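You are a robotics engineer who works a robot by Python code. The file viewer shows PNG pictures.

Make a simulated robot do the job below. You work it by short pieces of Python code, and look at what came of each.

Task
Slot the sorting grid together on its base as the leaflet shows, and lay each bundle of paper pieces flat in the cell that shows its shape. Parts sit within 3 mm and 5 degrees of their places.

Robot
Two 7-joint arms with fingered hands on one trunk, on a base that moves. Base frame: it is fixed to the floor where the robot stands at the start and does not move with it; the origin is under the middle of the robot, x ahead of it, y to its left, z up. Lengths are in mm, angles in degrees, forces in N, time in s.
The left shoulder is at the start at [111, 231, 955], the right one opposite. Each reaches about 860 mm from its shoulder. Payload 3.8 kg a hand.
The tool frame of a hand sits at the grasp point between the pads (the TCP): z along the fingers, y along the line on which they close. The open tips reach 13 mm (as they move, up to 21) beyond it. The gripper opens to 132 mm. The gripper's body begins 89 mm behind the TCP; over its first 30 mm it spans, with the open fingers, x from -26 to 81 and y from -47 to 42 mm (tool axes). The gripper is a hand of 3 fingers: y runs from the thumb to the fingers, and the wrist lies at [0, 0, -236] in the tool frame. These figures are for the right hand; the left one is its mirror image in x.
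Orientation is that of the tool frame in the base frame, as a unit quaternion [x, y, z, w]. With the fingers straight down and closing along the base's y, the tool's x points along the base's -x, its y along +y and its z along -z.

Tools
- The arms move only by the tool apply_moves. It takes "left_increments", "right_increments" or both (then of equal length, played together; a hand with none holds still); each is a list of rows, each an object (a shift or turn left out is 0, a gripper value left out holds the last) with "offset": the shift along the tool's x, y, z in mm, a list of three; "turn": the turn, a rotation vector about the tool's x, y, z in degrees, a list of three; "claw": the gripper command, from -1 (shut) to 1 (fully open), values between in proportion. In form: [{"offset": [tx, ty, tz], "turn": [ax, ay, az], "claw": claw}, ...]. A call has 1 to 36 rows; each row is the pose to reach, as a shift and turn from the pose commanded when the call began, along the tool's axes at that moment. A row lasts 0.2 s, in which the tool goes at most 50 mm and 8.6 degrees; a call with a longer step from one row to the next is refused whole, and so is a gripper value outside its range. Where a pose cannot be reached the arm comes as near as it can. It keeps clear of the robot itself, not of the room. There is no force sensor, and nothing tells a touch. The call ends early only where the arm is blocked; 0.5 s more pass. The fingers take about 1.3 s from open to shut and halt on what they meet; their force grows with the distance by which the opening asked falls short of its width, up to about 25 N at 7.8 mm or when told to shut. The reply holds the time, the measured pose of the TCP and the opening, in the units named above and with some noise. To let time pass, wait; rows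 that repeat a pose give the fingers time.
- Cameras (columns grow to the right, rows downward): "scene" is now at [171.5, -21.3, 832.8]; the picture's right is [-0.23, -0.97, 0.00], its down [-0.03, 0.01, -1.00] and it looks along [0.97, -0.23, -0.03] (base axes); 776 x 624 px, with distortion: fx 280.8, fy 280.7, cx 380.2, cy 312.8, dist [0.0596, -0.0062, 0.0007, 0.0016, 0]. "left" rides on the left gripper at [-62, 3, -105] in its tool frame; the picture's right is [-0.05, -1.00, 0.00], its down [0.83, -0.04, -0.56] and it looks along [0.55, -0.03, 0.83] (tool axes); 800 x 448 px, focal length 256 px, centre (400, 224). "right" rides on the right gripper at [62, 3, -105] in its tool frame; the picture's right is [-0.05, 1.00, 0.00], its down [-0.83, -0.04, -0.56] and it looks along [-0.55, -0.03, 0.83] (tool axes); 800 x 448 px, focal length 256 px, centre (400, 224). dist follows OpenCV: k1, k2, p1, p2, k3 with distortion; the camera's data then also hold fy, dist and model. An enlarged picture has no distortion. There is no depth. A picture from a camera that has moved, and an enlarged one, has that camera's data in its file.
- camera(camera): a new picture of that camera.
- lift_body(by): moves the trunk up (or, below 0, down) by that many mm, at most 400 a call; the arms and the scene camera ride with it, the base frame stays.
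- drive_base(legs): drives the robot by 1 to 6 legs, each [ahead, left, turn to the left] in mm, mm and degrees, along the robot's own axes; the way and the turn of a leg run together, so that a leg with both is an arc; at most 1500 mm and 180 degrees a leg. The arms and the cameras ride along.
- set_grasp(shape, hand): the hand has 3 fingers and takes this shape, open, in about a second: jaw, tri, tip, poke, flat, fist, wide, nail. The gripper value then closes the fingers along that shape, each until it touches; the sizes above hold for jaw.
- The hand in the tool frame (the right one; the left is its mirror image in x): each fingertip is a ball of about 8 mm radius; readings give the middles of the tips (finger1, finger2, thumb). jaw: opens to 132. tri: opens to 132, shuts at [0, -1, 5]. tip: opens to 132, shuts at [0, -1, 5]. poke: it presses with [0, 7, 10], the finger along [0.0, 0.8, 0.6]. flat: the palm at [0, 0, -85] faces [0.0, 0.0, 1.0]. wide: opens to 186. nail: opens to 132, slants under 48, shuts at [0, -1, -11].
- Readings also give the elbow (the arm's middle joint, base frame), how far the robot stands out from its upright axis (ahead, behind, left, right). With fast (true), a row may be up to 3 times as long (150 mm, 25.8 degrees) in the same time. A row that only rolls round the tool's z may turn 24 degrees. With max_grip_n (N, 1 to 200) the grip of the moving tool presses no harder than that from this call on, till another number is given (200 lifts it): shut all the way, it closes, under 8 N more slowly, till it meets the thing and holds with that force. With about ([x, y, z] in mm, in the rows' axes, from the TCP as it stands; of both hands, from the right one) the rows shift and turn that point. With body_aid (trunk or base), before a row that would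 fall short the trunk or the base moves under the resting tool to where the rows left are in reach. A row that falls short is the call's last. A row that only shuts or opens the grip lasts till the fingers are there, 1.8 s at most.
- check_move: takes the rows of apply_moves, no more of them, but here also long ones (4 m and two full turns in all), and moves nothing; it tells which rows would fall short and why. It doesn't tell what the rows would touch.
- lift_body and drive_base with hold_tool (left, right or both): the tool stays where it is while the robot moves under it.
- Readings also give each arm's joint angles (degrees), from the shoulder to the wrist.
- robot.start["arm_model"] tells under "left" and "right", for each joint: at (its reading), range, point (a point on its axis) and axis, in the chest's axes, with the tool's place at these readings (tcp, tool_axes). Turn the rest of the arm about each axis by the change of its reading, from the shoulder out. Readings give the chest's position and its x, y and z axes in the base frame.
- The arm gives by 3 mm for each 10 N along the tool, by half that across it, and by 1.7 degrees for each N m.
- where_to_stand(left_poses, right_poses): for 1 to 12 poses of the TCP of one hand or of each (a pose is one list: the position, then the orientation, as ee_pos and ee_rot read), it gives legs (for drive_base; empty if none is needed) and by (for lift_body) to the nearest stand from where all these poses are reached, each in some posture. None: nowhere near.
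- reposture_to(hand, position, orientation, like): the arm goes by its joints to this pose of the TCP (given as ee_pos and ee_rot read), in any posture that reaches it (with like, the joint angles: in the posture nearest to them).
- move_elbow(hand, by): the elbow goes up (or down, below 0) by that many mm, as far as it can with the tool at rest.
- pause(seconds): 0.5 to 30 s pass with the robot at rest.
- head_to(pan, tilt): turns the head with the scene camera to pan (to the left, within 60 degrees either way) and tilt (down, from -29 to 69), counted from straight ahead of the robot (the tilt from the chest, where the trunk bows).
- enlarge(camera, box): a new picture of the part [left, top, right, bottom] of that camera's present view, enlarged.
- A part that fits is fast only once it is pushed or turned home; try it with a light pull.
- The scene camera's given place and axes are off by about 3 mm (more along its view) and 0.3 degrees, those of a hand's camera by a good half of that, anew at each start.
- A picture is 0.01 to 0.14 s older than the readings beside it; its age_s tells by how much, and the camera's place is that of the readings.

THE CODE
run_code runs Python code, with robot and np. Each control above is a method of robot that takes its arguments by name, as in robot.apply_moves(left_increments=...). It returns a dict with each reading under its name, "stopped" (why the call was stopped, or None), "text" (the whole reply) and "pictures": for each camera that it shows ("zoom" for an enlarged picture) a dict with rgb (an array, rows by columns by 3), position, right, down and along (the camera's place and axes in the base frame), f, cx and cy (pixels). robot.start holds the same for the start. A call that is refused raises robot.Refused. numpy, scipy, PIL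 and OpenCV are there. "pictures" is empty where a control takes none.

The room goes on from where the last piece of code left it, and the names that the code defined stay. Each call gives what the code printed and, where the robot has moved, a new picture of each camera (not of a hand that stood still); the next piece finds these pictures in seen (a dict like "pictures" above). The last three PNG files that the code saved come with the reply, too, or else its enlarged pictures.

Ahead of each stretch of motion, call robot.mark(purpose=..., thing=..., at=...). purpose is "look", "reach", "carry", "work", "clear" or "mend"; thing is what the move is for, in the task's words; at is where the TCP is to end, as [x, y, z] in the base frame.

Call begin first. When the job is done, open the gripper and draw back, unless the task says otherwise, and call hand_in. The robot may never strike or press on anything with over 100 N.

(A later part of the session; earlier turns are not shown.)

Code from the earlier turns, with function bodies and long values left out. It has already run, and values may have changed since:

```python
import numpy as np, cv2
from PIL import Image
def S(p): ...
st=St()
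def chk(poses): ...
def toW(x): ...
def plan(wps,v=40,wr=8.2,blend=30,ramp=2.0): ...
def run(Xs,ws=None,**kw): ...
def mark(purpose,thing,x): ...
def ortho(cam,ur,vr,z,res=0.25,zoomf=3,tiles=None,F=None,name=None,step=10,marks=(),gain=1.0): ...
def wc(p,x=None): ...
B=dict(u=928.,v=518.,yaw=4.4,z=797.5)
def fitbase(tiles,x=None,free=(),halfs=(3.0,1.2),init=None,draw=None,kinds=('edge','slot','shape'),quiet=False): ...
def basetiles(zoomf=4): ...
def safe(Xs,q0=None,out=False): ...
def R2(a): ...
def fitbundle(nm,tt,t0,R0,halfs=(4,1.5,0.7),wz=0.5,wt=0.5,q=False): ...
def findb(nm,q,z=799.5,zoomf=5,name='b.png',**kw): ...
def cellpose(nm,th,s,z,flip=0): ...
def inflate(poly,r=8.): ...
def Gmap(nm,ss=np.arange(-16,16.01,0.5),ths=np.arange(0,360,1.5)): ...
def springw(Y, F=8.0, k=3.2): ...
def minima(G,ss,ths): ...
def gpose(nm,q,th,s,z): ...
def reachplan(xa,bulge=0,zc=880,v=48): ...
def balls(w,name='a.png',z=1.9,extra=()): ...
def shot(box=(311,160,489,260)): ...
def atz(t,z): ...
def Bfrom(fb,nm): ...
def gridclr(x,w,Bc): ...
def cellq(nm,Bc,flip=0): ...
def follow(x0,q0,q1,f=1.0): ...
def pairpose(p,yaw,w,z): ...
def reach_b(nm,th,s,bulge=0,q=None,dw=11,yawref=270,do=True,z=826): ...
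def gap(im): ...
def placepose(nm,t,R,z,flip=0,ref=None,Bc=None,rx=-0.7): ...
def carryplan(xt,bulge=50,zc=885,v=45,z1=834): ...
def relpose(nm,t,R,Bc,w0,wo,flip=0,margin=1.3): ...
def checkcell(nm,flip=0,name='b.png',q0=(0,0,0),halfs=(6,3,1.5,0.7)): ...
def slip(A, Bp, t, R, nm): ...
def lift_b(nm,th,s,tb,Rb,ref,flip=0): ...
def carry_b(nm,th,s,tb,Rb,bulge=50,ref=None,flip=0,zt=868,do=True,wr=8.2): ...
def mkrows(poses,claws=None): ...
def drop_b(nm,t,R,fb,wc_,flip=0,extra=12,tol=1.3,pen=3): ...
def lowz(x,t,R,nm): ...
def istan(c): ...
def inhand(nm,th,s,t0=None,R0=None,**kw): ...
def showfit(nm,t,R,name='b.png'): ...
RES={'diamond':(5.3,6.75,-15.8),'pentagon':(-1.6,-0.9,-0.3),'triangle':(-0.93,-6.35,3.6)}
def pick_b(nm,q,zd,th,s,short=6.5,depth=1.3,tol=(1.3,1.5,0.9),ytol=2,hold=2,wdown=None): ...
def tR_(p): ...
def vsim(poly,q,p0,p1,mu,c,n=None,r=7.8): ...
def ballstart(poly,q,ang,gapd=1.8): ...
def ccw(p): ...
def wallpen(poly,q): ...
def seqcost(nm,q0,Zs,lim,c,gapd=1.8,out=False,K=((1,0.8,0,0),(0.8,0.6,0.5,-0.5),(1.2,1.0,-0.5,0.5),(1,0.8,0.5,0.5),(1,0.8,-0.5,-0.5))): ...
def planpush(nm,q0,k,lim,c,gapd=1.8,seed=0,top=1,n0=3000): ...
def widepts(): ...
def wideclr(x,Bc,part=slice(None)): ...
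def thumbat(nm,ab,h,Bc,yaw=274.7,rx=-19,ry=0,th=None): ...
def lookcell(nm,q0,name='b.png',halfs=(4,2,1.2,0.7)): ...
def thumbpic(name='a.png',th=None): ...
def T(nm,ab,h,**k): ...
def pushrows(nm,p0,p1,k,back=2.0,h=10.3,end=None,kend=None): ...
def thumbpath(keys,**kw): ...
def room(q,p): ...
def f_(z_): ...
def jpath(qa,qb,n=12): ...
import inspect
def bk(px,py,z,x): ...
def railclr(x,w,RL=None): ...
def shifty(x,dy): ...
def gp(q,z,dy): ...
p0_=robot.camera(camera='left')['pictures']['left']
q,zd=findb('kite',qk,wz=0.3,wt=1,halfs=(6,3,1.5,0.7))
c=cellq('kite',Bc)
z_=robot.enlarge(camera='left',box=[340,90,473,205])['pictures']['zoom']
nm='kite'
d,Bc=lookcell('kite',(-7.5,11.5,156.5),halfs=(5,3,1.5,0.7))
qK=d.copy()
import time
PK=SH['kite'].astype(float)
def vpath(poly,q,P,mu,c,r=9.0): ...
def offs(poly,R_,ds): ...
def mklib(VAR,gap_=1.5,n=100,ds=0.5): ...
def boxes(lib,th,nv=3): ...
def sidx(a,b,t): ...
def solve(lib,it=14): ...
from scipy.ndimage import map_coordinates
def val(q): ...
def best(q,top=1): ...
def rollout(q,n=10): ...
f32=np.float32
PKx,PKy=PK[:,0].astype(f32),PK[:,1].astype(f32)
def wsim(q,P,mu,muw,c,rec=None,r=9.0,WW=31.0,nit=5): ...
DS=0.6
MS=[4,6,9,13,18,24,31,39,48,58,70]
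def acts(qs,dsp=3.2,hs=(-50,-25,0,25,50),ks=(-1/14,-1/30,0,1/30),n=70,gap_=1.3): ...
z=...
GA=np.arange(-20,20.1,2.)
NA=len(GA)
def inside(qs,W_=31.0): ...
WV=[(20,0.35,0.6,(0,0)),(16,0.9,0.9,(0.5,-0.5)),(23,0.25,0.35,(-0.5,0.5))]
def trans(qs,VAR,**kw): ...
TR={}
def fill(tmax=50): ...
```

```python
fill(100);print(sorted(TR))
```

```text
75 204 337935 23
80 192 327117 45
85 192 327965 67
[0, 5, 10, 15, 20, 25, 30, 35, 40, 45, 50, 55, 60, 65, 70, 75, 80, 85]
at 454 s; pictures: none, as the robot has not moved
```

```python
GT=np.arange(-45,181,5.);NT=len(GT)
def sidx(a,b,t):
    i=np.clip(np.round((a-GA[0])/2),0,NA-1);j=np.clip(np.round((b-GA[0])/2),0,NA-1);k_=np.clip(np.round((t-GT[0])/5),0,NT-1);return ((k_*NA+i)*NA+j).astype(np.int16)
def solve2(it=16):
    AB=np.stack(np.meshgrid(GA,GA,indexing='ij'),2).reshape(-1,2);SI=[];NI=[];CO=[]
    for t in GT:
        n=int(t//90);s_,j,O=TR[int(t-90*n)];R_=np.round(R2(np.pi/2*n)).astype(f32);O=O.astype(f32);ab=AB[s_]@R_.T;o=O[...,:2]@R_.T
        SI.append(sidx(ab[:,0],ab[:,1],np.full(len(ab),t)));NI.append(sidx(o[...,0],o[...,1],O[...,2]+90*n));CO.append((1+np.array(MS)[j]*DS/90).astype(f32))
    SI,NI,CO=np.concatenate(SI),np.concatenate(NI),np.concatenate(CO);o=np.argsort(SI,kind='stable');SI,NI,CO=SI[o],NI[o].T.copy(),CO[o];us,st_=np.unique(SI,return_index=True)
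    tt,aa,bb=np.meshgrid(GT,GA,GA,indexing='ij');rr=np.hypot(aa,bb);V0=np.where((rr<2.1)&(np.abs(tt)<1),0.15*(rr>1),np.where((rr<2.1)&(np.abs(tt)<6),0.9,30.)).ravel().astype(f32);Vv=V0.copy()
    for i in range(it):
        Qv=CO+(Vv[NI[0]]+Vv[NI[1]]+Vv[NI[2]])/3;Vv[us]=np.minimum(V0[us],np.minimum.reduceat(Qv,st_))
    print(len(SI));return Vv.reshape(NT,NA,NA)
t0=time.time();VV=solve2(25);print(time.time()-t0)
for k_,t in enumerate(GT):
    if k_%3==0: print(t,'min %.1f'%VV[k_].min(),'n<29',int((VV[k_]<29).sum()),'n<15',int((VV[k_]<15).sum()),'argmin',GA[list(np.unravel_index(VV[k_].argmin(),(NA,NA)))])
def val(q):
    q=np.asarray(q);return map_coordinates(VV,[(q[...,2]-GT[0])/5,(q[...,0]-GA[0])/2,(q[...,1]-GA[0])/2],order=1,mode='nearest')
def best(q,VAR=WV,top=1,**kw):
    s_,i,j,O,P=trans(np.array([q],float),VAR,**dict(dict(dsp=1.6,hs=range(-60,61,12),ks=(-1/10,-1/14,-1/20,-1/30,-1/60,0,1/60,1/30,1/16)),**kw))
    if not len(i):return []
    c_=1+np.array(MS)[j]*DS/90+val(O).mean(1);return [dict(P=P[:MS[j[k_]]+1,:,i[k_]].astype(float),N=O[k_].astype(float),c=c_[k_]) for k_ in np.argsort(c_)[:top]]
def rollout(q,n=12,v=0,VAR=WV):
    q=np.array(q,float);out=[]
    for i in range(n):
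        if np.hypot(*q[:2])<2 and abs(q[2])<3:break
        b=best(q,VAR)
        if not b:break
        b=b[0];print(q.round(1),'cost %.2f'%b['c'],'ball',b['P'][0].round(1),b['P'][len(b['P'])//2].round(1),b['P'][-1].round(1),'len %.0f'%((len(b['P'])-1)*DS),'sd',b['N'].std(0).round(1));out.append((q,b));q=b['N'][v]
    print(q.round(1));return out
ro=rollout(qK)
```

```text
16877882
23.592418670654297
-45.0 min 5.4 n<29 225 n<15 225 argmin [ 0. -2.]
-30.0 min 2.9 n<29 252 n<15 252 argmin [-6.  0.]
-15.0 min 1.8 n<29 204 n<15 204 argmin [0. 2.]
0.0 min 0.0 n<29 187 n<15 187 argmin [0. 0.]
15.0 min 1.8 n<29 204 n<15 204 argmin [ 0. -2.]
30.0 min 2.9 n<29 252 n<15 252 argmin [-6.  0.]
45.0 min 4.6 n<29 225 n<15 225 argmin [-6.  4.]
60.0 min 5.8 n<29 252 n<15 252 argmin [-2. 10.]
75.0 min 5.9 n<29 204 n<15 204 argmin [ 4. 14.]
90.0 min 5.9 n<29 187 n<15 187 argmin [ 6. 14.]
105.0 min 7.1 n<29 204 n<15 204 argmin [ 2. 14.]
120.0 min 7.4 n<29 252 n<15 252 argmin [ 2. 16.]
135.0 min 7.4 n<29 225 n<15 225 argmin [ 0. 14.]
150.0 min 7.6 n<29 252 n<15 250 argmin [-2.  8.]
165.0 min 7.8 n<29 204 n<15 204 argmin [-2. 14.]
180.0 min 8.2 n<29 187 n<15 187 argmin [4. 6.]
[ -6.1   9.9 156.3] cost 7.92 ball [-21.1 -12.5] [-21.    2.4] [-21.   17.4] len 35 sd [ 2.3  0.5 13.7]
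[ 4.  13.  89.8] cost 6.91 ball [ 13.8 -15.3] [ -7.1 -14.8] [-21.   -7.3] len 42 sd [2.7 0.3 0.4]
[-8.8 13.1 27.1] cost 5.60 ball [-18.1  -8.5] [-21.   -5.6] [-21.   -2.4] len 11 sd [0.2 0.1 1.6]
[-6.1 14.   7.6] cost 5.12 ball [21.3 20. ] [20.3 18.6] [19.  17.3] len 4 sd [0.1 0.3 0.4]
[-7.4 12.5  6.1]
at 454 s; pictures: none, as the robot has not moved
```

```python
from scipy.ndimage import gaussian_filter,distance_transform_edt
def wallpen(O):
    th=np.radians(O[...,2]);cs,sn=np.cos(th),np.sin(th);p=np.zeros(th.shape,f32)
    for j in range(4):p=np.maximum(p,np.maximum(np.abs(O[...,0]+cs*PKx[j]-sn*PKy[j]),np.abs(O[...,1]+sn*PKx[j]+cs*PKy[j])))
    return p-31
TR2={}
for t,(s_,j,O) in TR.items():
    ok=wallpen(O.astype(f32)).max(1)<0.25;TR2[t]=(s_[ok],j[ok],O[ok])
def agg(v):return 0.6*v.mean(-1)+0.4*v.max(-1)
def solve3(V1,keep=250,it=25):
    global VV
    AB=np.stack(np.meshgrid(GA,GA,indexing='ij'),2).reshape(-1,2);SI=[];NO=[];CO=[];VV=V1
    for t in GT:
        n=int(t//90);s_,j,O=TR2[int(t-90*n)];R_=np.round(R2(np.pi/2*n)).astype(f32);O=O.astype(f32);ab=AB[s_]@R_.T;O=np.concatenate([O[...,:2]@R_.T,O[...,2:]+90*n],2)
        si=sidx(ab[:,0],ab[:,1],np.full(len(ab),t));co=(1+np.array(MS)[j]*DS/90).astype(f32);qv=co+agg(val(O))
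        o=np.lexsort((qv,si));u_,f_,inv=np.unique(si[o],return_index=True,return_inverse=True);o=o[np.arange(len(o))-f_[inv]<keep]
        SI.append(si[o]);NO.append(O[o]);CO.append(co[o])
    SI,NO,CO=np.concatenate(SI),np.concatenate(NO),np.concatenate(CO);us,st_=np.unique(SI,return_index=True)
    tt,aa,bb=np.meshgrid(GT,GA,GA,indexing='ij');rr=np.hypot(aa,bb);V0=np.where((rr<2.1)&(np.abs(tt)<1),0.15*(rr>1),np.where((rr<2.1)&(np.abs(tt)<6),0.9,25.)).ravel().astype(f32)
    valid=(np.abs(inside(np.c_[aa.ravel(),bb.ravel(),tt.ravel()])[:,:2]-np.c_[aa.ravel(),bb.ravel()]).max(1)<1.99).reshape(tt.shape)
    ind=tuple(distance_transform_edt(~valid,sampling=(5,1,1),return_distances=False,return_indices=True))
    for i in range(it):
        Vv=V0.copy();Vv[us]=np.minimum(V0[us],np.minimum.reduceat(CO+agg(val(NO)),st_));VV=Vv.reshape(tt.shape)[ind]
    return VV
t0=time.time();VV=solve3(VV,it=15);print(time.time()-t0)
for k_,t in enumerate(GT):
    if k_%3==0: print(t,'min %.1f'%VV[k_].min(),'median %.1f'%np.median(VV[k_]),'max %.1f'%VV[k_].max(),'argmin',GA[list(np.unravel_index(VV[k_].argmin(),(NA,NA)))])
```

```text
55.75586199760437
-45.0 min 7.9 median 11.1 max 14.7 argmin [ -2. -12.]
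-30.0 min 4.5 median 10.9 max 23.3 argmin [-6. -2.]
-15.0 min 2.3 median 9.5 max 13.3 argmin [-6. -2.]
0.0 min 0.0 median 8.1 max 13.2 argmin [0. 0.]
15.0 min 2.4 median 9.7 max 18.7 argmin [-6.  2.]
30.0 min 4.4 median 10.5 max 25.0 argmin [-6.  2.]
45.0 min 7.8 median 11.9 max 15.5 argmin [-6.  8.]
60.0 min 8.0 median 11.8 max 24.5 argmin [ 2. 14.]
75.0 min 8.6 median 11.3 max 15.5 argmin [ 2. 14.]
90.0 min 9.4 median 10.8 max 14.1 argmin [ 8. 12.]
105.0 min 10.3 median 11.5 max 17.0 argmin [ 4. 14.]
120.0 min 10.5 median 12.2 max 24.1 argmin [ 2. 14.]
135.0 min 10.6 median 12.9 max 19.4 argmin [ 0. 14.]
150.0 min 10.6 median 13.4 max 25.0 argmin [-2.  4.]
165.0 min 11.1 median 13.6 max 18.5 argmin [-2. 14.]
180.0 min 11.4 median 13.7 max 17.4 argmin [4. 6.]
at 454 s; pictures: none, as the robot has not moved
```

```python
VV=solve3(VV,it=15)
def best(q,VAR=WV,top=1,wp=0.3,**kw):
    s_,i,j,O,P=trans(inside(np.array([q],float)),VAR,**dict(dict(dsp=1.6,hs=range(-60,61,12),ks=(-1/10,-1/14,-1/20,-1/30,-1/60,0,1/60,1/30,1/16)),**kw))
    ok=wallpen(O).max(1)<wp;i,j,O=i[ok],j[ok],O[ok]
    if not len(i):return []
    c_=1+np.array(MS)[j]*DS/90+agg(val(O));return [dict(P=P[:MS[j[k_]]+1,:,i[k_]].astype(float),N=O[k_].astype(float),c=c_[k_]) for k_ in np.argsort(c_)[:top]]
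t0=time.time()
ro=rollout(qK,v=0);print(time.time()-t0)
```

```text
[ -6.1   9.9 156.3] cost 10.98 ball [-21.1 -12.5] [-21.    2.4] [-21.   17.4] len 35 sd [ 2.3  0.5 13.7]
[ 4.  13.  89.8] cost 9.40 ball [ 13.8 -15.3] [ -0.5 -15.8] [-14.6 -12.8] len 29 sd [1.3 0.7 2. ]
[-5.6 15.2 55.3] cost 8.20 ball [ -9.2 -11.7] [-21.   -6.8] [-21.   -1.8] len 42 sd [0.6 0.2 1.8]
[-5.2 13.7  4.7] cost 5.62 ball [21.2 21.1] [20.  11.5] [19.   2.6] len 19 sd [0.1 0.7 0.6]
[ -7.    5.3 -16.3] cost 3.43 ball [16.2 18.6] [12.2 21. ] [10.5 21. ] len 14 sd [0.  0.1 1.1]
[-6.2  1.8  2.5] cost 2.18 ball [-20.6  18.4] [-17.1  16.2] [-13.8  14.7] len 8 sd [1.1 0.1 1.2]
[-1.8 -1.9  2. ] cost 1.17 ball [-20.9 -16.9] [-20.  -15.3] [-19.  -13.9] len 4 sd [0.  0.2 0. ]
[-0.3 -0.5  0.1]
11.306760311126709
at 454 s; pictures: none, as the robot has not moved
```

```python
ro1=rollout(qK,v=1);print();ro2=rollout(qK,v=2)
```

```text
[ -6.1   9.9 156.3] cost 10.98 ball [-21.1 -12.5] [-21.    2.4] [-21.   17.4] len 35 sd [ 2.3  0.5 13.7]
[ 0.3 14.2 69.2] cost 8.20 ball [ -0.5 -15.7] [-16.4  -8.7] [-21.   -1.7] len 35 sd [1.3 0.2 2.6]
[-2.4 13.3  9.1] cost 6.87 ball [20.7  1.6] [17.  -0.4] [14.  -2.3] len 8 sd [0.6 0.4 1.8]
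[-5.  12.5  1.3] cost 5.23 ball [20.  21.1] [17.4 14.5] [18.   7.4] len 14 sd [0.  0.7 0.5]
[ -6.7   5.6 -13.5] cost 3.38 ball [16.3 18.5] [12. 21.] [10. 21.] len 14 sd [0.1 0.1 1.1]
[-6.3  2.   5.4] cost 2.23 ball [-18.8  19.6] [-15.2  17.5] [-11.8  16.1] len 8 sd [0.9 0.2 1.8]
[-0.6 -1.7 -0.3]

[ -6.1   9.9 156.3] cost 10.98 ball [-21.1 -12.5] [-21.    2.4] [-21.   17.4] len 35 sd [ 2.3  0.5 13.7]
[  5.6  13.4 102.5] cost 10.19 ball [-18.4   8.6] [-17.7  13.9] [-16.  19.] len 11 sd [1.7 0.5 9.4]
[ 9.8 13.  93.5] cost 9.26 ball [ 20.7 -16. ] [  0.1 -11.8] [-20.4  -7.7] len 42 sd [0.9 0.  1.8]
[-8.  12.4 23.5] cost 7.53 ball [-17.   -8.7] [-21.   -5.1] [-21.   -2.3] len 14 sd [0.1 0.1 1.2]
[-5.6 13.7  4.6] cost 5.58 ball [20.7 21. ] [19.6 11.5] [18.5  2.5] len 19 sd [0.1 0.7 0.6]
[ -7.2   3.9 -18.1] cost 3.50 ball [16.  18.1] [11.4 21. ] [10.1 21. ] len 14 sd [0.  0.2 1.4]
[-6.1  1.6  5.3] cost 2.31 ball [-20.2  18.3] [-16.3  16.7] [-12.9  15.4] len 8 sd [1.1 0.1 1.8]
[-2.9 -1.5  4.4] cost 1.49 ball [-21.4 -17.3] [-19.9 -14.6] [-18.7 -12.5] len 5 sd [0.  0.3 0.3]
[-0.5  1.5  0.9]
at 454 s; pictures: none, as the robot has not moved
```

```python
k=dict(yaw=364.5,rx=-16.5)
print([wideclr(T(nm,p,10.5,**k),Bc) for p in ((0,0),(21,0),(-21,0),(0,21),(0,-21),(21,21),(-21,21),(21,-21),(-21,-21))])
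x2=T(nm,(-14,-8),62,**k);x3=T(nm,(-17.5,-12),24,**k)
Xa=plan([x2],v=16,wr=5);s0=st.x.copy();st.x=Xa[-1].copy();Xb=plan([x3],v=11);st.x=s0
na=len(Xa);ws=list(np.linspace(23,132,na+1)[1:])+[132]*len(Xb);Xs=np.vstack([Xa,Xb])
print(na,len(Xb),x3.round(1),[round(x[2]) for x in Xs],[round(x[4]) for x in Xs],[round(w) for w in ws])
print([wideclr(x,Bc) for x in Xs],[round(float(gridclr(x,w,Bc)),1) for x,w in zip(Xa,ws)],safe(Xs));print(chk([toW(x) for x in Xs])[:200])
for p in ((21,21),(-21,21),(21,-21),(-21,-21)):
    x=T(nm,p,10.5,**k);print(p,safe(list(Xs)+[x])[:3],S(wc(p0_,x)['position']).round())
```

```text
[14.4, 1.0, 1.0, -0.4, 2.0, -0.4, -0.4, 1.0, 1.0]
8 6 [874.3 567.1 847.7 364.5 -16.5   0. ] [869, 871, 874, 877, 880, 883, 885, 886, 883, 876, 867, 857, 850, 848] [-1, -3, -6, -9, -11, -14, -16, -16, -16, -16, -16, -16, -16, -16] [37, 50, 64, 78, 91, 105, 118, 132, 132, 132, 132, 132, 132, 132]
[19.2, 17.8, 17.7, 15.1, 16.9, 23.9, 21.0, 19.8, 17.8, 12.4, 7.5, 6.4, 4.7, 4.5] [17.6, 19.9, 23.5, 27.7, 31.7, 26.8, 22.4, 19.8] (128, np.float64(0.0), array([  59.,  122., -147.,   81.,   20.,   47.,   39.]), array([ 722.,  505., 1300.]))
every row is in reach
left fingertips at the last pose, as now bent (base frame): [[958.0, 358.0, 848.0], [982.0, 354.0, 848.0], [975.0, 392.0, 838.0]]
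(21, 21) (128, np.float64(0.0), array([  35.,  104., -147.,   63.,   50.,   64.,   28.])) [844. 626. 938.]
(-21, 21) (121, np.float64(0.0), array([  40.,  111., -147.,   76.,   45.,   57.,   23.])) [802. 623. 938.]
(21, -21) (128, np.float64(0.0), array([  51.,  112., -146.,   71.,   33.,   53.,   36.])) [848. 584. 938.]
(-21, -21) (122, np.float64(0.0), array([  58.,  120., -147.,   82.,   24.,   45.,   37.])) [806. 581. 938.]
at 454 s; pictures: scene
```

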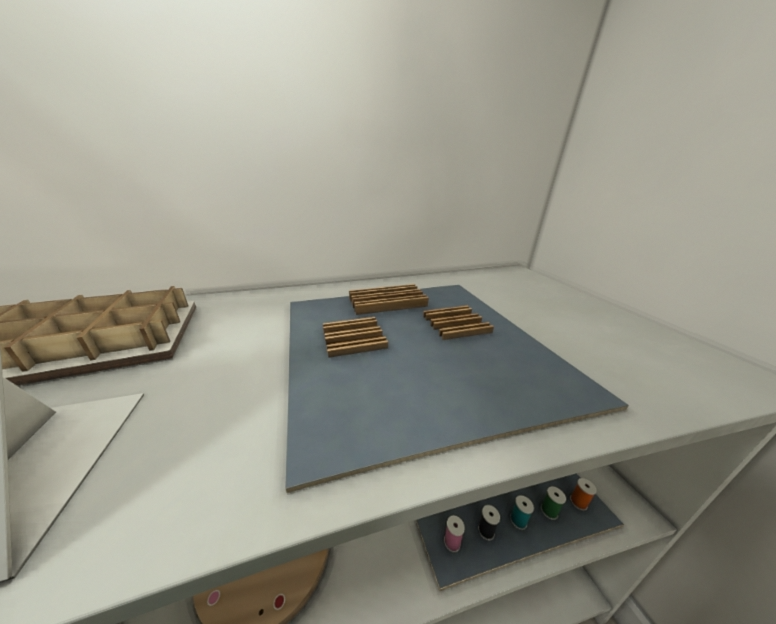

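```python
k=dict(yaw=364.5,rx=-16)
x2=T(nm,(-14,-8),62,**k);x3=T(nm,(-17.5,-12),24,**k)
Xa=plan([x2],v=16,wr=5);s0=st.x.copy();st.x=Xa[-1].copy();Xb=plan([x3],v=11);st.x=s0
na=len(Xa);ws=list(np.linspace(23,132,na+1)[1:])+[132]*len(Xb);Xs=np.vstack([Xa,Xb])
mark('mend','kite bundle',x3);r=run(Xs,ws)
d,Bc=lookcell(nm,qK)
```

```text
t 457.1 stop None | meas [875.86 567.2  846.8  364.47 -15.8   -0.13] | err [ 1.53  0.33 -0.3  -0.03  0.2  -0.13] | w 131.2 | q [  34.  118. -129.   82.   32.   49.   33.] elb [ 734.  483. 1297.] clr 132 chest z 1182
base fit n 157 mad 0.008 | centre [928.73 517.36 798.77] yaw 4.507 tilt [-0.22 -0.38] {} {'edge': 118, 'kite': 14, 'rect': 11, 'slot': 14}
kite fit n 23 of 73 mad 0.15 mean edge -0.08 change [-1.06 -2.01 -0.    0.01 -0.    6.69 -0.06]
kite at [878.95 661.2  809.09] angle 167.49
==> kite off [ -4.32  11.31 162.98] | thumb [-16.3 -11.6] h 24.4
at 457 s; pictures: scene, left, b.png
```

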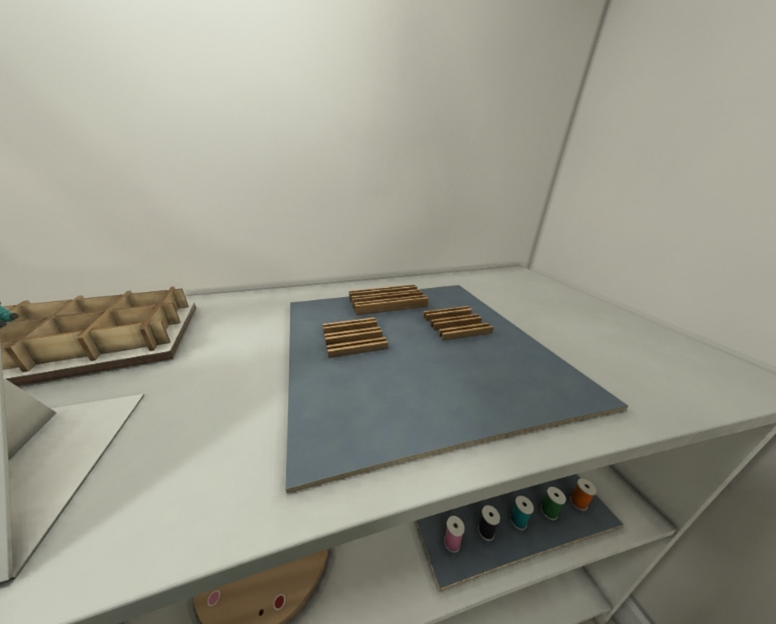

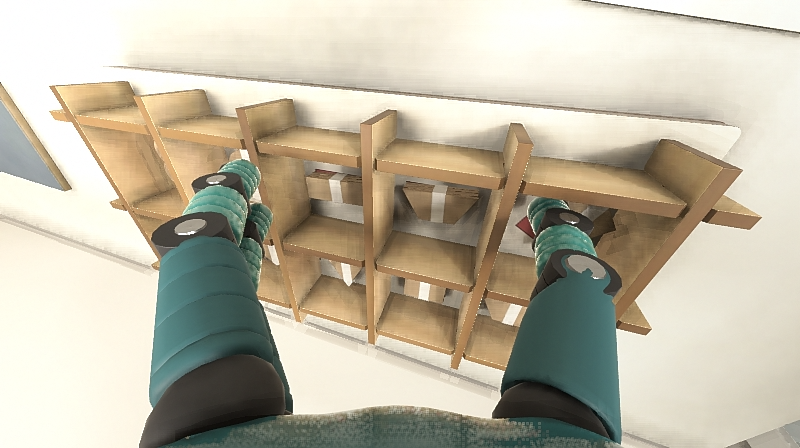

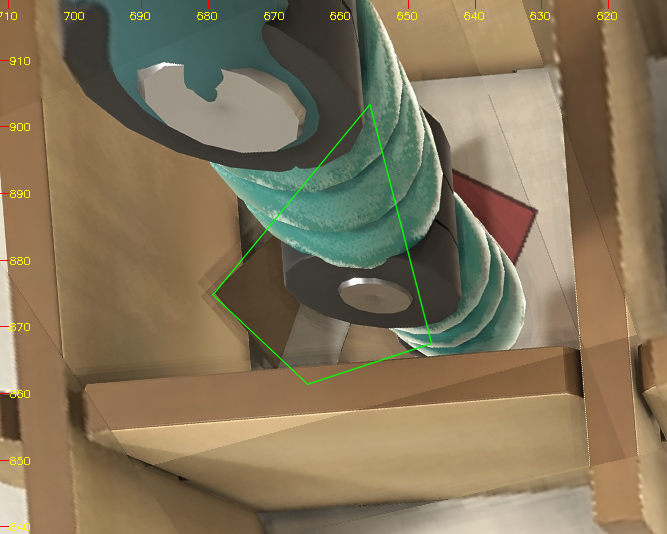

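```python
HP=10.6
def sweep(P,end=(17,16),v=3.6,do=True):
    P=np.array(P,float);P[:,1]=np.minimum(P[:,1],20.6);P=np.clip(P,-21,21);s0=st.x.copy()
    Xa=plan([T(nm,P[0],24,**k),T(nm,P[0],HP,**k)],v=[11,5],blend=[2,0],wr=5,ramp=1.2)
    L=np.r_[0,np.cumsum(np.linalg.norm(np.diff(P,axis=0),axis=1))];n=max(2,int(np.ceil(L[-1]/v+0.5)));u_=np.r_[np.arange(1,n),n-0.5]/(n-0.5)*L[-1]
    at=lambda s:np.array([np.interp(s,L,P[:,0]),np.interp(s,L,P[:,1])]);Xb=np.array([T(nm,at(s),HP,**k) for s in u_]);st.x=Xb[-1].copy();pb=at(max(L[-1]-1.5,0))
    Xc=plan([T(nm,pb,HP+2,**k),T(nm,pb,24.5,**k),T(nm,end,24.5,**k)],v=[3,7,12],blend=[1,3,0],ramp=1.2);st.x=s0
    Xs=np.vstack([Xa,Xb,Xb[-1:],Xc]);s_=safe(Xs);print(len(Xa),len(Xb),len(Xc),'wall clr',min(wideclr(x,Bc) for x in Xs),s_[:3])
    assert len(Xs)<=36 and s_[0]>100 and 'every row' in chk([toW(x) for x in Xs])
    if do:mark('mend','kite bundle',Xb[-1]);run(Xs)
b=best(qK)[0];print(b['P'][[0,len(b['P'])//2,-1]].round(1),b['N'].round(1))
LOG=[dict(q=qK.copy(),P=b['P'].copy())]
sweep(b['P'])
fb=fitbase(basetiles(),halfs=(4,2.5,1.2));Bc=Bfrom(fb,nm)
def cellview(qs=(),name='a.png'):
    c=cellq(nm,Bc);Ry=R2(np.radians(Bc['yaw']))
    return ortho('left',(c[0]-36,c[0]+36),(c[1]-40,c[1]+40),Bc['z']+11.2,res=0.11,zoomf=6,name=name,marks=[c[:2]+(np.array(q[:2])+PK@R2(np.radians(q[2])).T)@Ry.T for q in qs])
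cellview(b['N'][:1]);print(cellq(nm,Bc))
```

```text
[[-21.1 -12.5]
 [-21.    2.4]
 [-21.   17.4]] [[  4.   13.   89.8]
 [  0.3  14.2  69.2]
 [  5.6  13.4 102.5]]
5 9 7 wall clr 1.0 (120, np.float64(0.0), array([  31.,  110., -136.,   68.,   41.,   60.,   31.]))
t 461.9 stop None | meas [905.94 597.14 846.7  364.45 -15.8   -0.24] | err [ 0.55  0.11 -0.45 -0.05  0.2  -0.24] | w 131.5 | q [  26.  110. -130.   68.   41.   60.   31.] elb [ 761.  474. 1259.] clr 148 chest z 1180
base fit n 151 mad 0.018 | centre [930.09 517.63 798.53] yaw 4.496 tilt [-0.65  0.01] {} {'edge': 92, 'kite': 49, 'rect': 10}
[885.54 650.55   4.5 ]
at 462 s; pictures: scene, left, a.png
```

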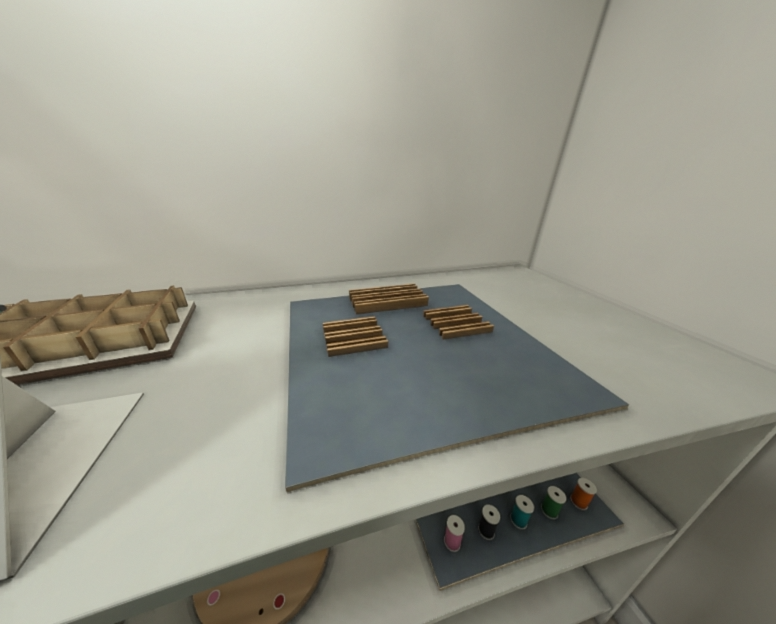

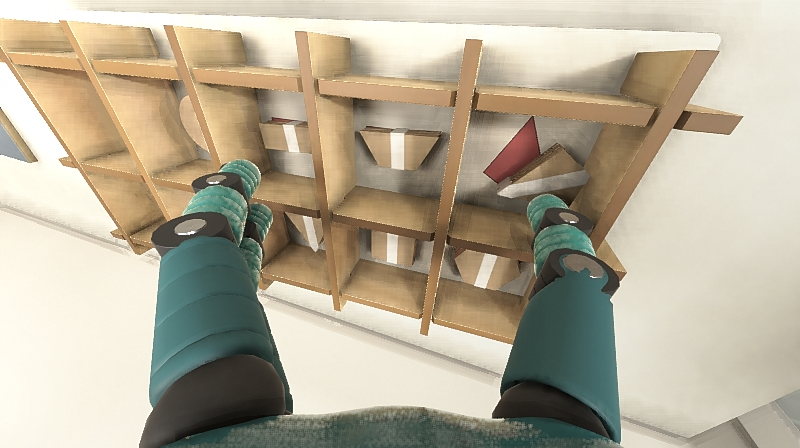

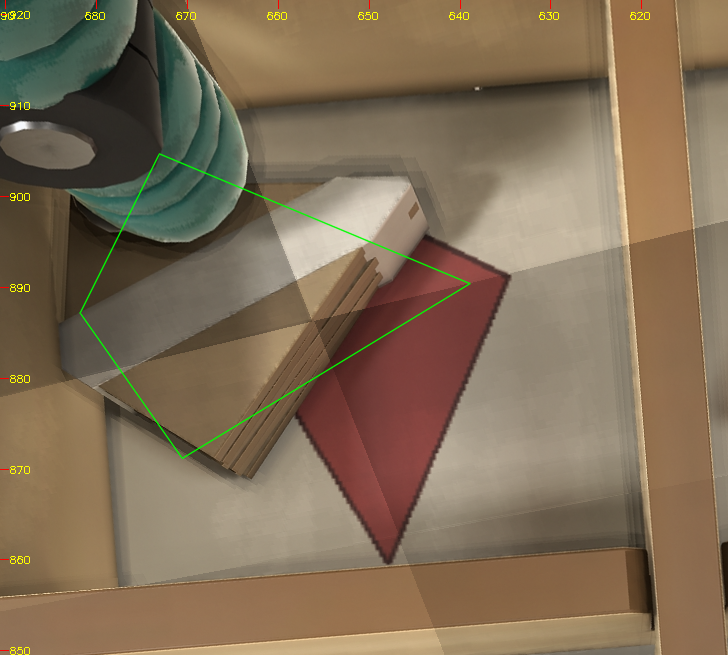

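```python
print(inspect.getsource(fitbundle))
c=cellq(nm,Bc)
q,z=findb(nm,np.array([890.3,668,118]),z=Bc['z']+11.2,wz=0.05,wt=0.03,halfs=(3,1.5,0.7),zoomf=6)
print((q[:2]-c[:2])@R2(np.radians(Bc['yaw'])),q[2]-c[2],z-Bc['z'])
z_=robot.enlarge(camera='left',box=[470,115,603,225])['pictures']['zoom'];Image.fromarray(z_['rgb']).save('a.png')
```

```text
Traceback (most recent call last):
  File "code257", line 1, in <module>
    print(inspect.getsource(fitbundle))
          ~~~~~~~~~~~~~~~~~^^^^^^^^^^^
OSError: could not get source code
at 462 s; pictures: none, as the robot has not moved
```

```python
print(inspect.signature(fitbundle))
c=cellq(nm,Bc)
q,z=findb(nm,np.array([890.3,668,118]),z=Bc['z']+11.2,wz=0.05,wt=0.03,halfs=(3,1.5,0.7),zoomf=6)
print((q[:2]-c[:2])@R2(np.radians(Bc['yaw'])),q[2]-c[2],z-Bc['z'])
z_=robot.enlarge(camera='left',box=[470,115,603,225])['pictures']['zoom'];Image.fromarray(z_['rgb']).save('a.png')
```

```text
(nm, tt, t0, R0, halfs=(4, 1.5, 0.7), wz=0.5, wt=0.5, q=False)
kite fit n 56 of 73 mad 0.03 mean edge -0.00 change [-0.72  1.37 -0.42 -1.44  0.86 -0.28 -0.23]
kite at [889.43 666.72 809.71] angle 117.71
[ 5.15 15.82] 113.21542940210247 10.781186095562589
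at 462 s; pictures: b.png, a.png
```

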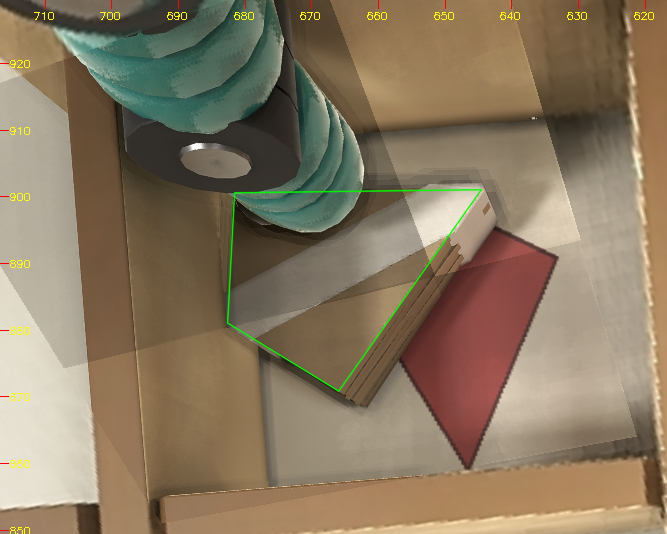

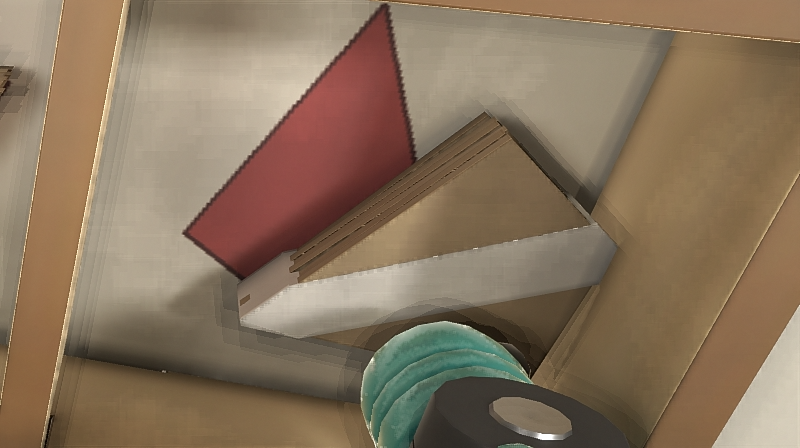

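```python
qK=np.array([5.15,15.82,113.2]);LOG[-1]['q1']=qK.copy()
rg=np.random.default_rng(1);N=20000
PAR=dict(c=rg.uniform(12,32,N),mu=rg.uniform(0.05,1.1,N),muw=rg.uniform(0.05,1.0,N),r=rg.uniform(8,9.3,N))
def post(WWs=(31.0,31.7,32.4),sig=(0.8,0.8,2.5),no=3):
    lw=np.zeros(N)
    for L in LOG:
        if 'lk' not in L:
            lk=np.zeros(N);Pp=L['P'].copy();Pp[:,1]=np.minimum(Pp[:,1],20.6);Pp=np.clip(Pp,-21,21);bb=[]
            for WW in WWs:
                for i in range(no):
                    e=rg.normal(0,0.9,(2,N));q0_=np.tile(np.r_[L['q'][:2],np.radians(L['q'][2])],(N,1))
                    for rr in (8.3,9.0):
                        m=(PAR['r']>8.65)==(rr>8.65);o=wsim(q0_[m],(Pp[:,:,None]+e[None][:,:,m]).astype(f32),PAR['mu'][m],PAR['muw'][m],PAR['c'][m],rec=[len(Pp)-1],r=rr,WW=WW)[:,0]
                        l_=1/(1+(((o[:,:3]-L['q1'])/sig)**2).sum(1)/6)**4.5;lk[m]+=l_;bb.append((round(float(l_.mean()),3),WW,rr))
            L['lk']=lk;print(sorted(bb)[::-1][:18:3])
        lw+=np.log(L['lk']+1e-12)
    w=np.exp(lw-lw.max());w/=w.sum();i=rg.choice(N,3000,p=w)
    for k_,v in PAR.items():print(k_,np.percentile(v[i],[10,50,90]).round(2),end='; ')
    print('ess %.0f'%(1/(w**2).sum()));return i
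ii=post()
for b in best(qK,top=3):print('%.2f'%b['c'],b['P'][[0,len(b['P'])//2,-1]].round(1).tolist(),b['N'].round(1).tolist())
```

```text
[(0.03, 32.4, 8.3), (0.021, 31.7, 8.3), (0.017, 32.4, 9.0), (0.012, 31.7, 9.0), (0.008, 31.0, 8.3), (0.005, 31.0, 9.0)]
c [18.23 25.58 30.88]; mu [0.07 0.14 0.22]; muw [0.11 0.45 0.89]; r [8.1  8.49 9.09]; ess 1596
10.61 [[-18.8, 6.2], [-16.4, 11.0], [-12.3, 14.6]] [[10.3, 13.1, 85.8], [10.2, 13.4, 83.8], [11.7, 13.1, 92.7]]
10.62 [[-18.8, 6.2], [-17.0, 11.3], [-12.9, 14.7]] [[9.8, 13.1, 85.8], [9.7, 13.3, 84.1], [11.5, 13.1, 93.8]]
10.63 [[-18.8, 6.2], [-16.7, 11.2], [-13.3, 15.4]] [[9.8, 13.1, 85.8], [9.1, 13.5, 80.9], [11.5, 13.0, 93.5]]
at 462 s; pictures: none, as the robot has not moved
```

```python
wsim.__defaults__=(None,8.6,31.5,5);inside.__defaults__=(31.5,)
def wallpen(O):
    th=np.radians(O[...,2]);cs,sn=np.cos(th),np.sin(th);p=np.zeros(th.shape,f32)
    for j in range(4):p=np.maximum(p,np.maximum(np.abs(O[...,0]+cs*PKx[j]-sn*PKy[j]),np.abs(O[...,1]+sn*PKx[j]+cs*PKy[j])))
    return p-31.5
WV[:]=[(22,0.16,0.35,(0,0)),(19,0.3,0.6,(0.5,-0.5)),(25,0.1,0.2,(-0.5,0.5))]
TR.clear();fill(95)
```

```text
0 204 343738 23
5 204 348510 45
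10 204 347207 69
15 221 372874 94
20 234 391812 120
at 462 s; pictures: none, as the robot has not moved
```

```python
fill(100)
```

```text
25 252 415087 27
30 252 403723 54
35 255 418507 81
40 256 425974 109
at 462 s; pictures: none, as the robot has not moved
```

```python
fill(100)
```

```text
45 225 378617 25
50 256 426475 53
55 255 421148 82
60 252 406751 110
at 462 s; pictures: none, as the robot has not moved
```

```python
fill(100)
```

```text
65 252 417586 28
70 234 396529 54
75 221 376138 79
80 204 351403 103
at 462 s; pictures: none, as the robot has not moved
```

```python
fill(100);print(len(TR))
```

```text
85 204 349859 25
18
at 462 s; pictures: none, as the robot has not moved
```

```python
TR2={}
for t,(s_,j,O) in TR.items():
    ok=wallpen(O.astype(f32)).max(1)<0.25;TR2[t]=(s_[ok],j[ok],O[ok])
VV=solve3(VV,it=18);print(val(np.array([inside(qK[None])[0]])))
```

```text
[11.29]
at 462 s; pictures: none, as the robot has not moved
```

```python
VV=solve3(VV,it=18)
for v in (0,1,2): ro=rollout(inside(qK[None])[0],v=v);print()
```

```text
[  5.2  15.  113.2] cost 10.43 ball [ 20.5 -16.7] [19.4 -9.7] [15.3 -3.8] len 14 sd [1.  0.1 2.2]
[ -0.2  13.8 100.2] cost 9.07 ball [-20.6   4.8] [-16.4  10.6] [-10.9  15.3] len 14 sd [0.  0.  1.3]
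[11.6 13.5 86.7] cost 7.30 ball [ 17.  -19.1] [ -2.1 -10.5] [-21.   -1.8] len 42 sd [0.9 0.2 2. ]
[-6.4 14.   6.2] cost 4.56 ball [21.2 19.3] [13.6 21. ] [11.2 21. ] len 19 sd [0.1 1.  3.7]
[-6.7  3.7 -1.7] cost 2.41 ball [-21.3  20.6] [-17.2  17.1] [-13.2  13.6] len 11 sd [0.9 0.2 0.2]
[-1.7 -2.9  0.4] cost 1.16 ball [-14.1 -21. ] [-12.3 -18.6] [-10.9 -16.6] len 5 sd [0.1 0.2 0.2]
[0.4 0.  0. ]

[  5.2  15.  113.2] cost 10.43 ball [ 20.5 -16.7] [19.4 -9.7] [15.3 -3.8] len 14 sd [1.  0.1 2.2]
[ 0.7 13.7 99.1] cost 8.98 ball [-19.8   5.1] [-16.   11.1] [-9.7 14.4] len 14 sd [0.1 0.  1. ]
[12.4 13.6 85. ] cost 7.48 ball [ 19.  -16.8] [-0.8 -9.6] [-20.5  -2.4] len 42 sd [1.2 0.2 2.1]
[-2.5 13.3 13.2] cost 6.25 ball [21.4  3.4] [17.5  1.8] [14.4  0. ] len 8 sd [0.6 0.1 0.6]
[-5.5 13.5  9. ] cost 5.00 ball [21.2 10.9] [19.  20.3] [15.6 21. ] len 19 sd [0.  0.2 0.5]
[-6.7 11.1  5.1] cost 3.67 ball [17.8 21.4] [11.8 21. ] [ 9.9 21. ] len 14 sd [0.2 0.7 3.2]
[-7.   3.8 10. ] cost 2.30 ball [-21.   20.3] [-11.4  20.7] [-2.5 19.7] len 19 sd [0.7 0.1 2. ]
[ 0.  -2.1 -0.5] cost 1.37 ball [-11.2 -20.7] [-10.1 -19.2] [ -9.2 -17.7] len 4 sd [0.1 0.1 0.1]
[ 0.9 -0.6 -0.5]

[  5.2  15.  113.2] cost 10.43 ball [ 20.5 -16.7] [19.4 -9.7] [15.3 -3.8] len 14 sd [1.  0.1 2.2]
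[ -1.8  14.1 104.4] cost 9.15 ball [-21.4   3.6] [-18.2  12.5] [-10.1  15.5] len 19 sd [0.2 0.1 2.1]
[12.5 13.5 87.7] cost 7.36 ball [ 18.5 -19. ] [ -0.8 -10.7] [-20.1  -2.4] len 42 sd [1.1 0.2 2.2]
[-5.6 13.9  7.1] cost 3.94 ball [21.3 21.1] [12.5 21. ] [ 7.6 21. ] len 23 sd [0.4 1.  3.8]
[-6.7 -0.2  6.1] cost 2.59 ball [-14.2  20.7] [-10.7  18.4] [-7.6 16.4] len 8 sd [0.5 0.2 1.7]
[-4.  -3.7  3.1] cost 1.38 ball [-21.3 -19.7] [-18.4 -16.7] [-15.3 -14.9] len 8 sd [0.3 0.3 0.2]
[-1.4  0.6 -0.1]
at 462 s; pictures: none, as the robot has not moved
```

```python
HP=10.1
def observe(pred,halfs=(4,2.5,1.2,0.7)):
    global Bc,qK
    fb=fitbase(basetiles(),halfs=(4,2.5,1.2));Bc=Bfrom(fb,nm);c=cellq(nm,Bc);Ry=R2(np.radians(Bc['yaw']))
    q,z=findb(nm,np.r_[c[:2]+Ry@np.array(pred[:2]),c[2]+pred[2]],z=Bc['z']+11.1,wz=2,wt=2,halfs=halfs,zoomf=6)
    qK=np.r_[(q[:2]-c[:2])@Ry,q[2]-c[2]];print('==> kite',qK.round(2),'cell',c.round(2),'z %.1f'%Bc['z']);return qK
def step(b=None,end=(17,16)):
    b=b or best(qK)[0];print('ball',b['P'][[0,len(b['P'])//2,-1]].round(1).tolist(),'expect',b['N'].round(1).tolist())
    LOG.append(dict(q=qK.copy(),P=b['P'].copy()));sweep(b['P'],end=end);LOG[-1]['q1']=observe(b['N'].mean(0)).copy();return b
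b=step()
```

```text
ball [[20.5, -16.7], [19.4, -9.7], [15.3, -3.8]] expect [[-0.2, 13.8, 100.2], [0.7, 13.7, 99.1], [-1.8, 14.1, 104.4]]
7 5 6 wall clr 1.5 (145, np.float64(0.0), array([  26.,  110., -131.,   68.,   41.,   60.,   31.]))
t 466.1 stop None | meas [905.77 598.43 849.9  364.47 -15.91  -0.12] | err [-1.01  1.13  1.81 -0.03  0.09 -0.12] | w 131.8 | q [  24.  110. -129.   68.   41.   60.   32.] elb [ 760.  476. 1259.] clr 150 chest z 1180
base fit n 139 mad 0.014 | centre [929.17 524.09 798.27] yaw 4.379 tilt [ 0.23 -0.2 ] {} {'edge': 87, 'kite': 39, 'rect': 11, 'slot': 2}
kite fit n 11 of 73 mad 0.12 mean edge -0.01 change [-0.48  0.16  0.   -0.   -0.    0.3   0.  ]
kite at [883.35 670.37 808.75] angle 105.92
==> kite [ -0.51  13.35 101.54] cell [884.89 657.1    4.38] z 797.6
at 466 s; pictures: scene, b.png
```

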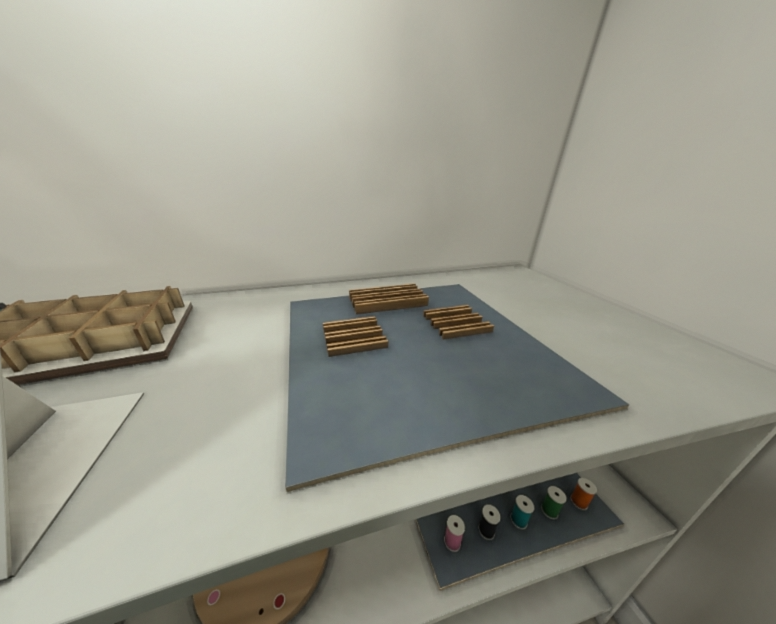

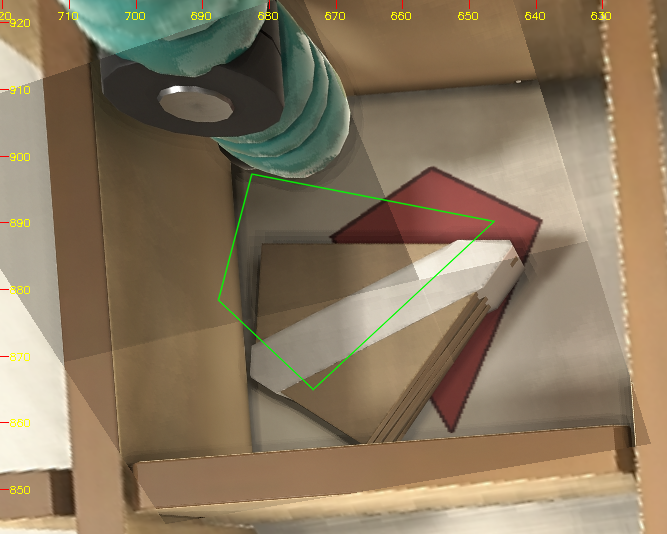

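```python
B0=dict(B);B.update(u=929.5,v=524.1,yaw=4.4);LOG.pop()
observe((-8.6,9.7,113))
A=robot.camera(camera='left')['pictures']['left'];Image.fromarray(A['rgb']).save('a.png')
```

```text
base fit n 184 mad 0.013 | centre [929.16 524.09 798.13] yaw 4.379 tilt [ 0.27 -0.12] {} {'edge': 124, 'kite': 47, 'rect': 11, 'slot': 2}
kite fit n 70 of 73 mad 0.07 mean edge 0.09 change [ 0.19  0.07  0.06 -0.03 -0.01 -0.34 -0.  ]
kite at [875.41 666.25 808.85] angle 117.04
==> kite [ -8.74   9.84 112.66] cell [884.88 657.1    4.38] z 797.7
at 466 s; pictures: b.png, a.png
```

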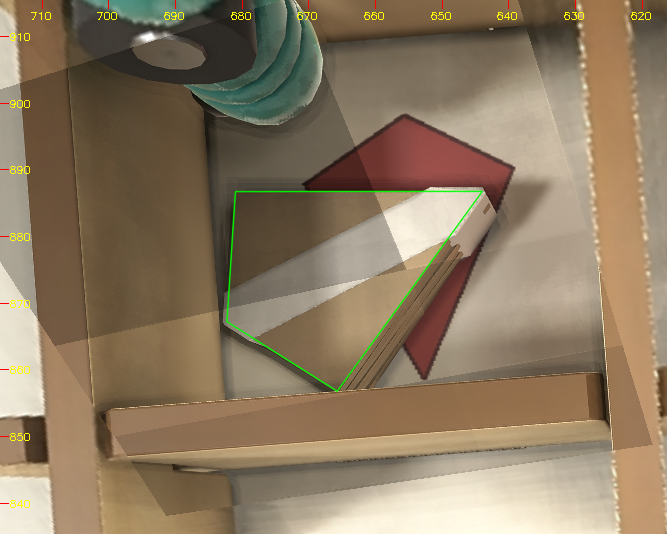

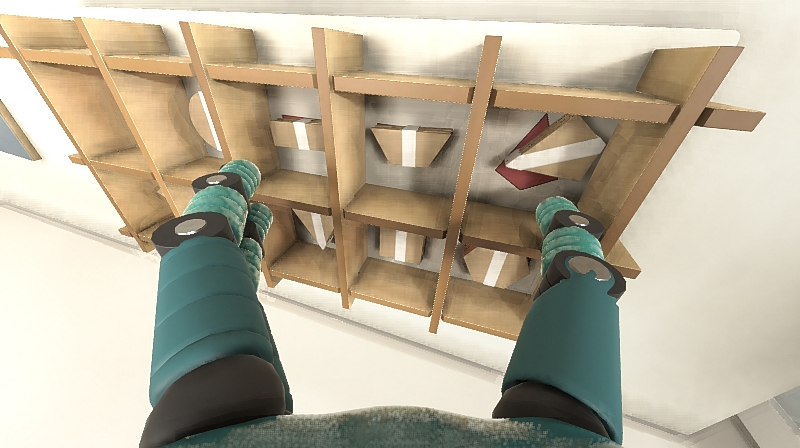

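```python
fb=fitbase(basetiles(),halfs=(3,1.2))
def meas_b(n_,flip=0,name=None,q0=None):
    Bn=Bfrom(fb,n_);c=cellq(n_,Bn,flip);Ry=R2(np.radians(Bn['yaw']));q0=np.array(RES[n_] if q0 is None else q0,float)[:3]
    q,z=findb(n_,np.r_[c[:2]+Ry@q0[:2],c[2]+q0[2]],z=Bn['z']+11.2,name=name or n_+'.png',wz=1,wt=2,halfs=(4,2,1.2,0.7),zoomf=6)
    d=np.r_[(q[:2]-c[:2])@Ry,q[2]-c[2]];print('==>',n_,d.round(2),'was',q0.round(2),'top %.1f'%(z-Bn['z']));return d
print(RES)
for n_ in ('square','rectangle','hexagon','trapezoid'):meas_b(n_,180 if n_=='rectangle' else 0)
```

```text
base fit n 184 mad 0.012 | centre [929.16 524.08 798.03] yaw 4.376 tilt [ 0.2  -0.09] {} {'edge': 125, 'kite': 48, 'rect': 10, 'slot': 1}
{'diamond': (np.float64(0.5), np.float64(-1.4), np.float64(2.2)), 'pentagon': (-1.6, -0.9, -0.3), 'triangle': (np.float64(-1.3), np.float64(1.1), np.float64(1.9)), 'square': (np.float64(0.0), np.float64(-0.2), np.float64(-0.3)), 'hexagon': (np.float64(0.6), np.float64(-1.9), np.float64(-1.3)), 'clover': array([ 0.99,  1.11, -0.16]), 'circle': array([-0.67, -0.19, -0.81]), 'rectangle': array([ 0.29, -0.81,  1.75]), 'trapezoid': array([-0.74,  0.54,  2.12])}
square fit n 68 of 90 mad 0.04 mean edge 0.01 change [-1.98 -0.19  0.07 -0.   -0.    0.54  0.01]
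square at [955.93 593.95 809.31] angle 4.61
==> square [-1.98 -0.38  0.24] was [ 0.  -0.2 -0.3] top 11.3
rectangle fit n 53 of 62 mad 0.08 mean edge 0.08 change [-0.34  0.85  0.18  0.04  0.01  0.4   0.06]
rectangle at [896.04 519.9  809.29] angle 186.52
==> rectangle [ 0.65 -1.64  2.15] was [ 0.29 -0.81  1.75] top 11.4
hexagon fit n 82 of 94 mad 0.10 mean edge -0.18 change [ 0.48  0.68 -0.33 -0.02  0.05  0.17  0.  ]
hexagon at [953.87 661.14 808.8 ] angle 3.24
==> hexagon [ 1.09 -1.23 -1.13] was [ 0.6 -1.9 -1.3] top 10.9
trapezoid fit n 62 of 64 mad 0.04 mean edge 0.03 change [-0.04 -0.06  0.11 -0.01  0.    0.32 -0.08]
trapezoid at [889.27 589.71 809.11] angle 6.82
==> trapezoid [-0.78  0.48  2.44] was [-0.74  0.54  2.12] top 11.3
at 466 s; pictures: rectangle.png, hexagon.png, trapezoid.png
```

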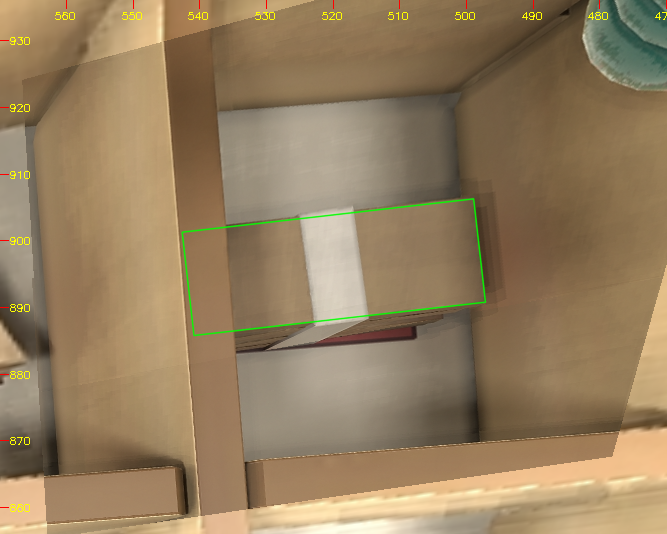

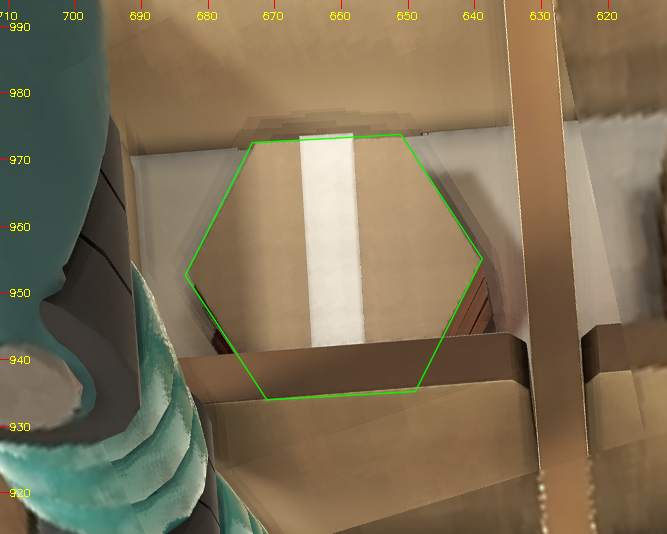

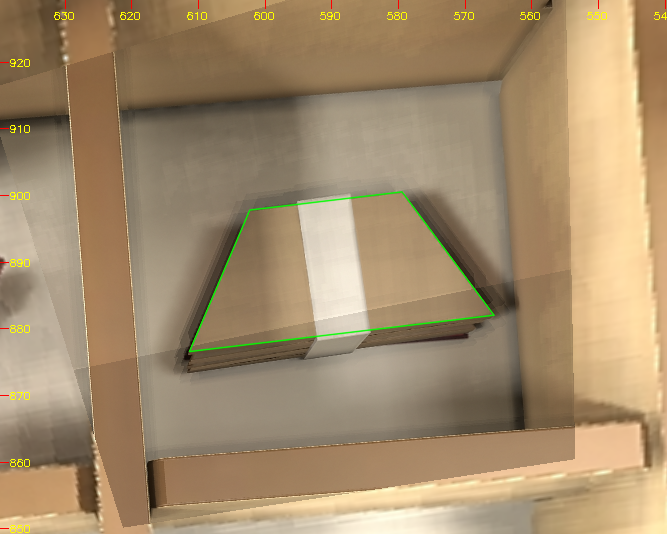

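```python
src=inspect.getsource(wsim)
old="        i=np.nonzero((sa*(ux-w*ay)>ga)|(sb*(uy+w*bx)>gb))[0]\n"
new=old+"""        if lock:
            for g_,ex,ey,wx,wy in((ga,ax-rx,ay-ry,sa,0),(gb,bx-rx,by-ry,0,sb)):
                l_=np.hypot(ex,ey)*f32(lock);jam=np.where((fn>0)&(g_<0.8)&(ex*nx+ey*ny>l_)&(ex*wx+ey*wy>l_),f32(5),jam)
"""
assert old in src;src=src.replace(old,new).replace("r=9.0,WW=31.0,nit=5","r=8.6,WW=31.5,nit=5,lock=0.74");exec(src);WSRC=src
WV[:]=[(22,0.22,0.5,(0,0)),(19,0.9,0.9,(0.6,-0.6)),(24,0.12,0.3,(-0.6,0.6))]
acts.__defaults__=acts.__defaults__[:-1]+(1.7,);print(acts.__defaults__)
o=wsim(np.array([[5.15,15.0,np.radians(113.2)]]),b['P'][:,:,None].astype(f32),0.16,0.35,22,rec=[len(b['P'])-1]);print('last push would be flagged:',o)
TR.clear();fill(90)
```

```text
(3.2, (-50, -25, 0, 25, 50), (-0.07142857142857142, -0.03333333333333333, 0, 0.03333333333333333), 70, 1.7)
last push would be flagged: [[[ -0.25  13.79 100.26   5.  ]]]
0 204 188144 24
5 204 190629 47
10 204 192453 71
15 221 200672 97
at 466 s; pictures: none, as the robot has not moved
```

```python
fill(100)
```

```text
20 234 210105 27
25 252 206315 56
30 252 205658 85
35 255 206739 115
at 466 s; pictures: none, as the robot has not moved
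```

```python
fill(100)
```

```text
40 256 215086 29
45 225 209880 54
50 256 218938 83
55 255 213082 111
at 466 s; pictures: none, as the robot has not moved
```

```python
fill(100)
```

```text
60 252 213045 29
65 252 212493 57
70 234 213821 84
75 221 201204 110
at 466 s; pictures: none, as the robot has not moved
```

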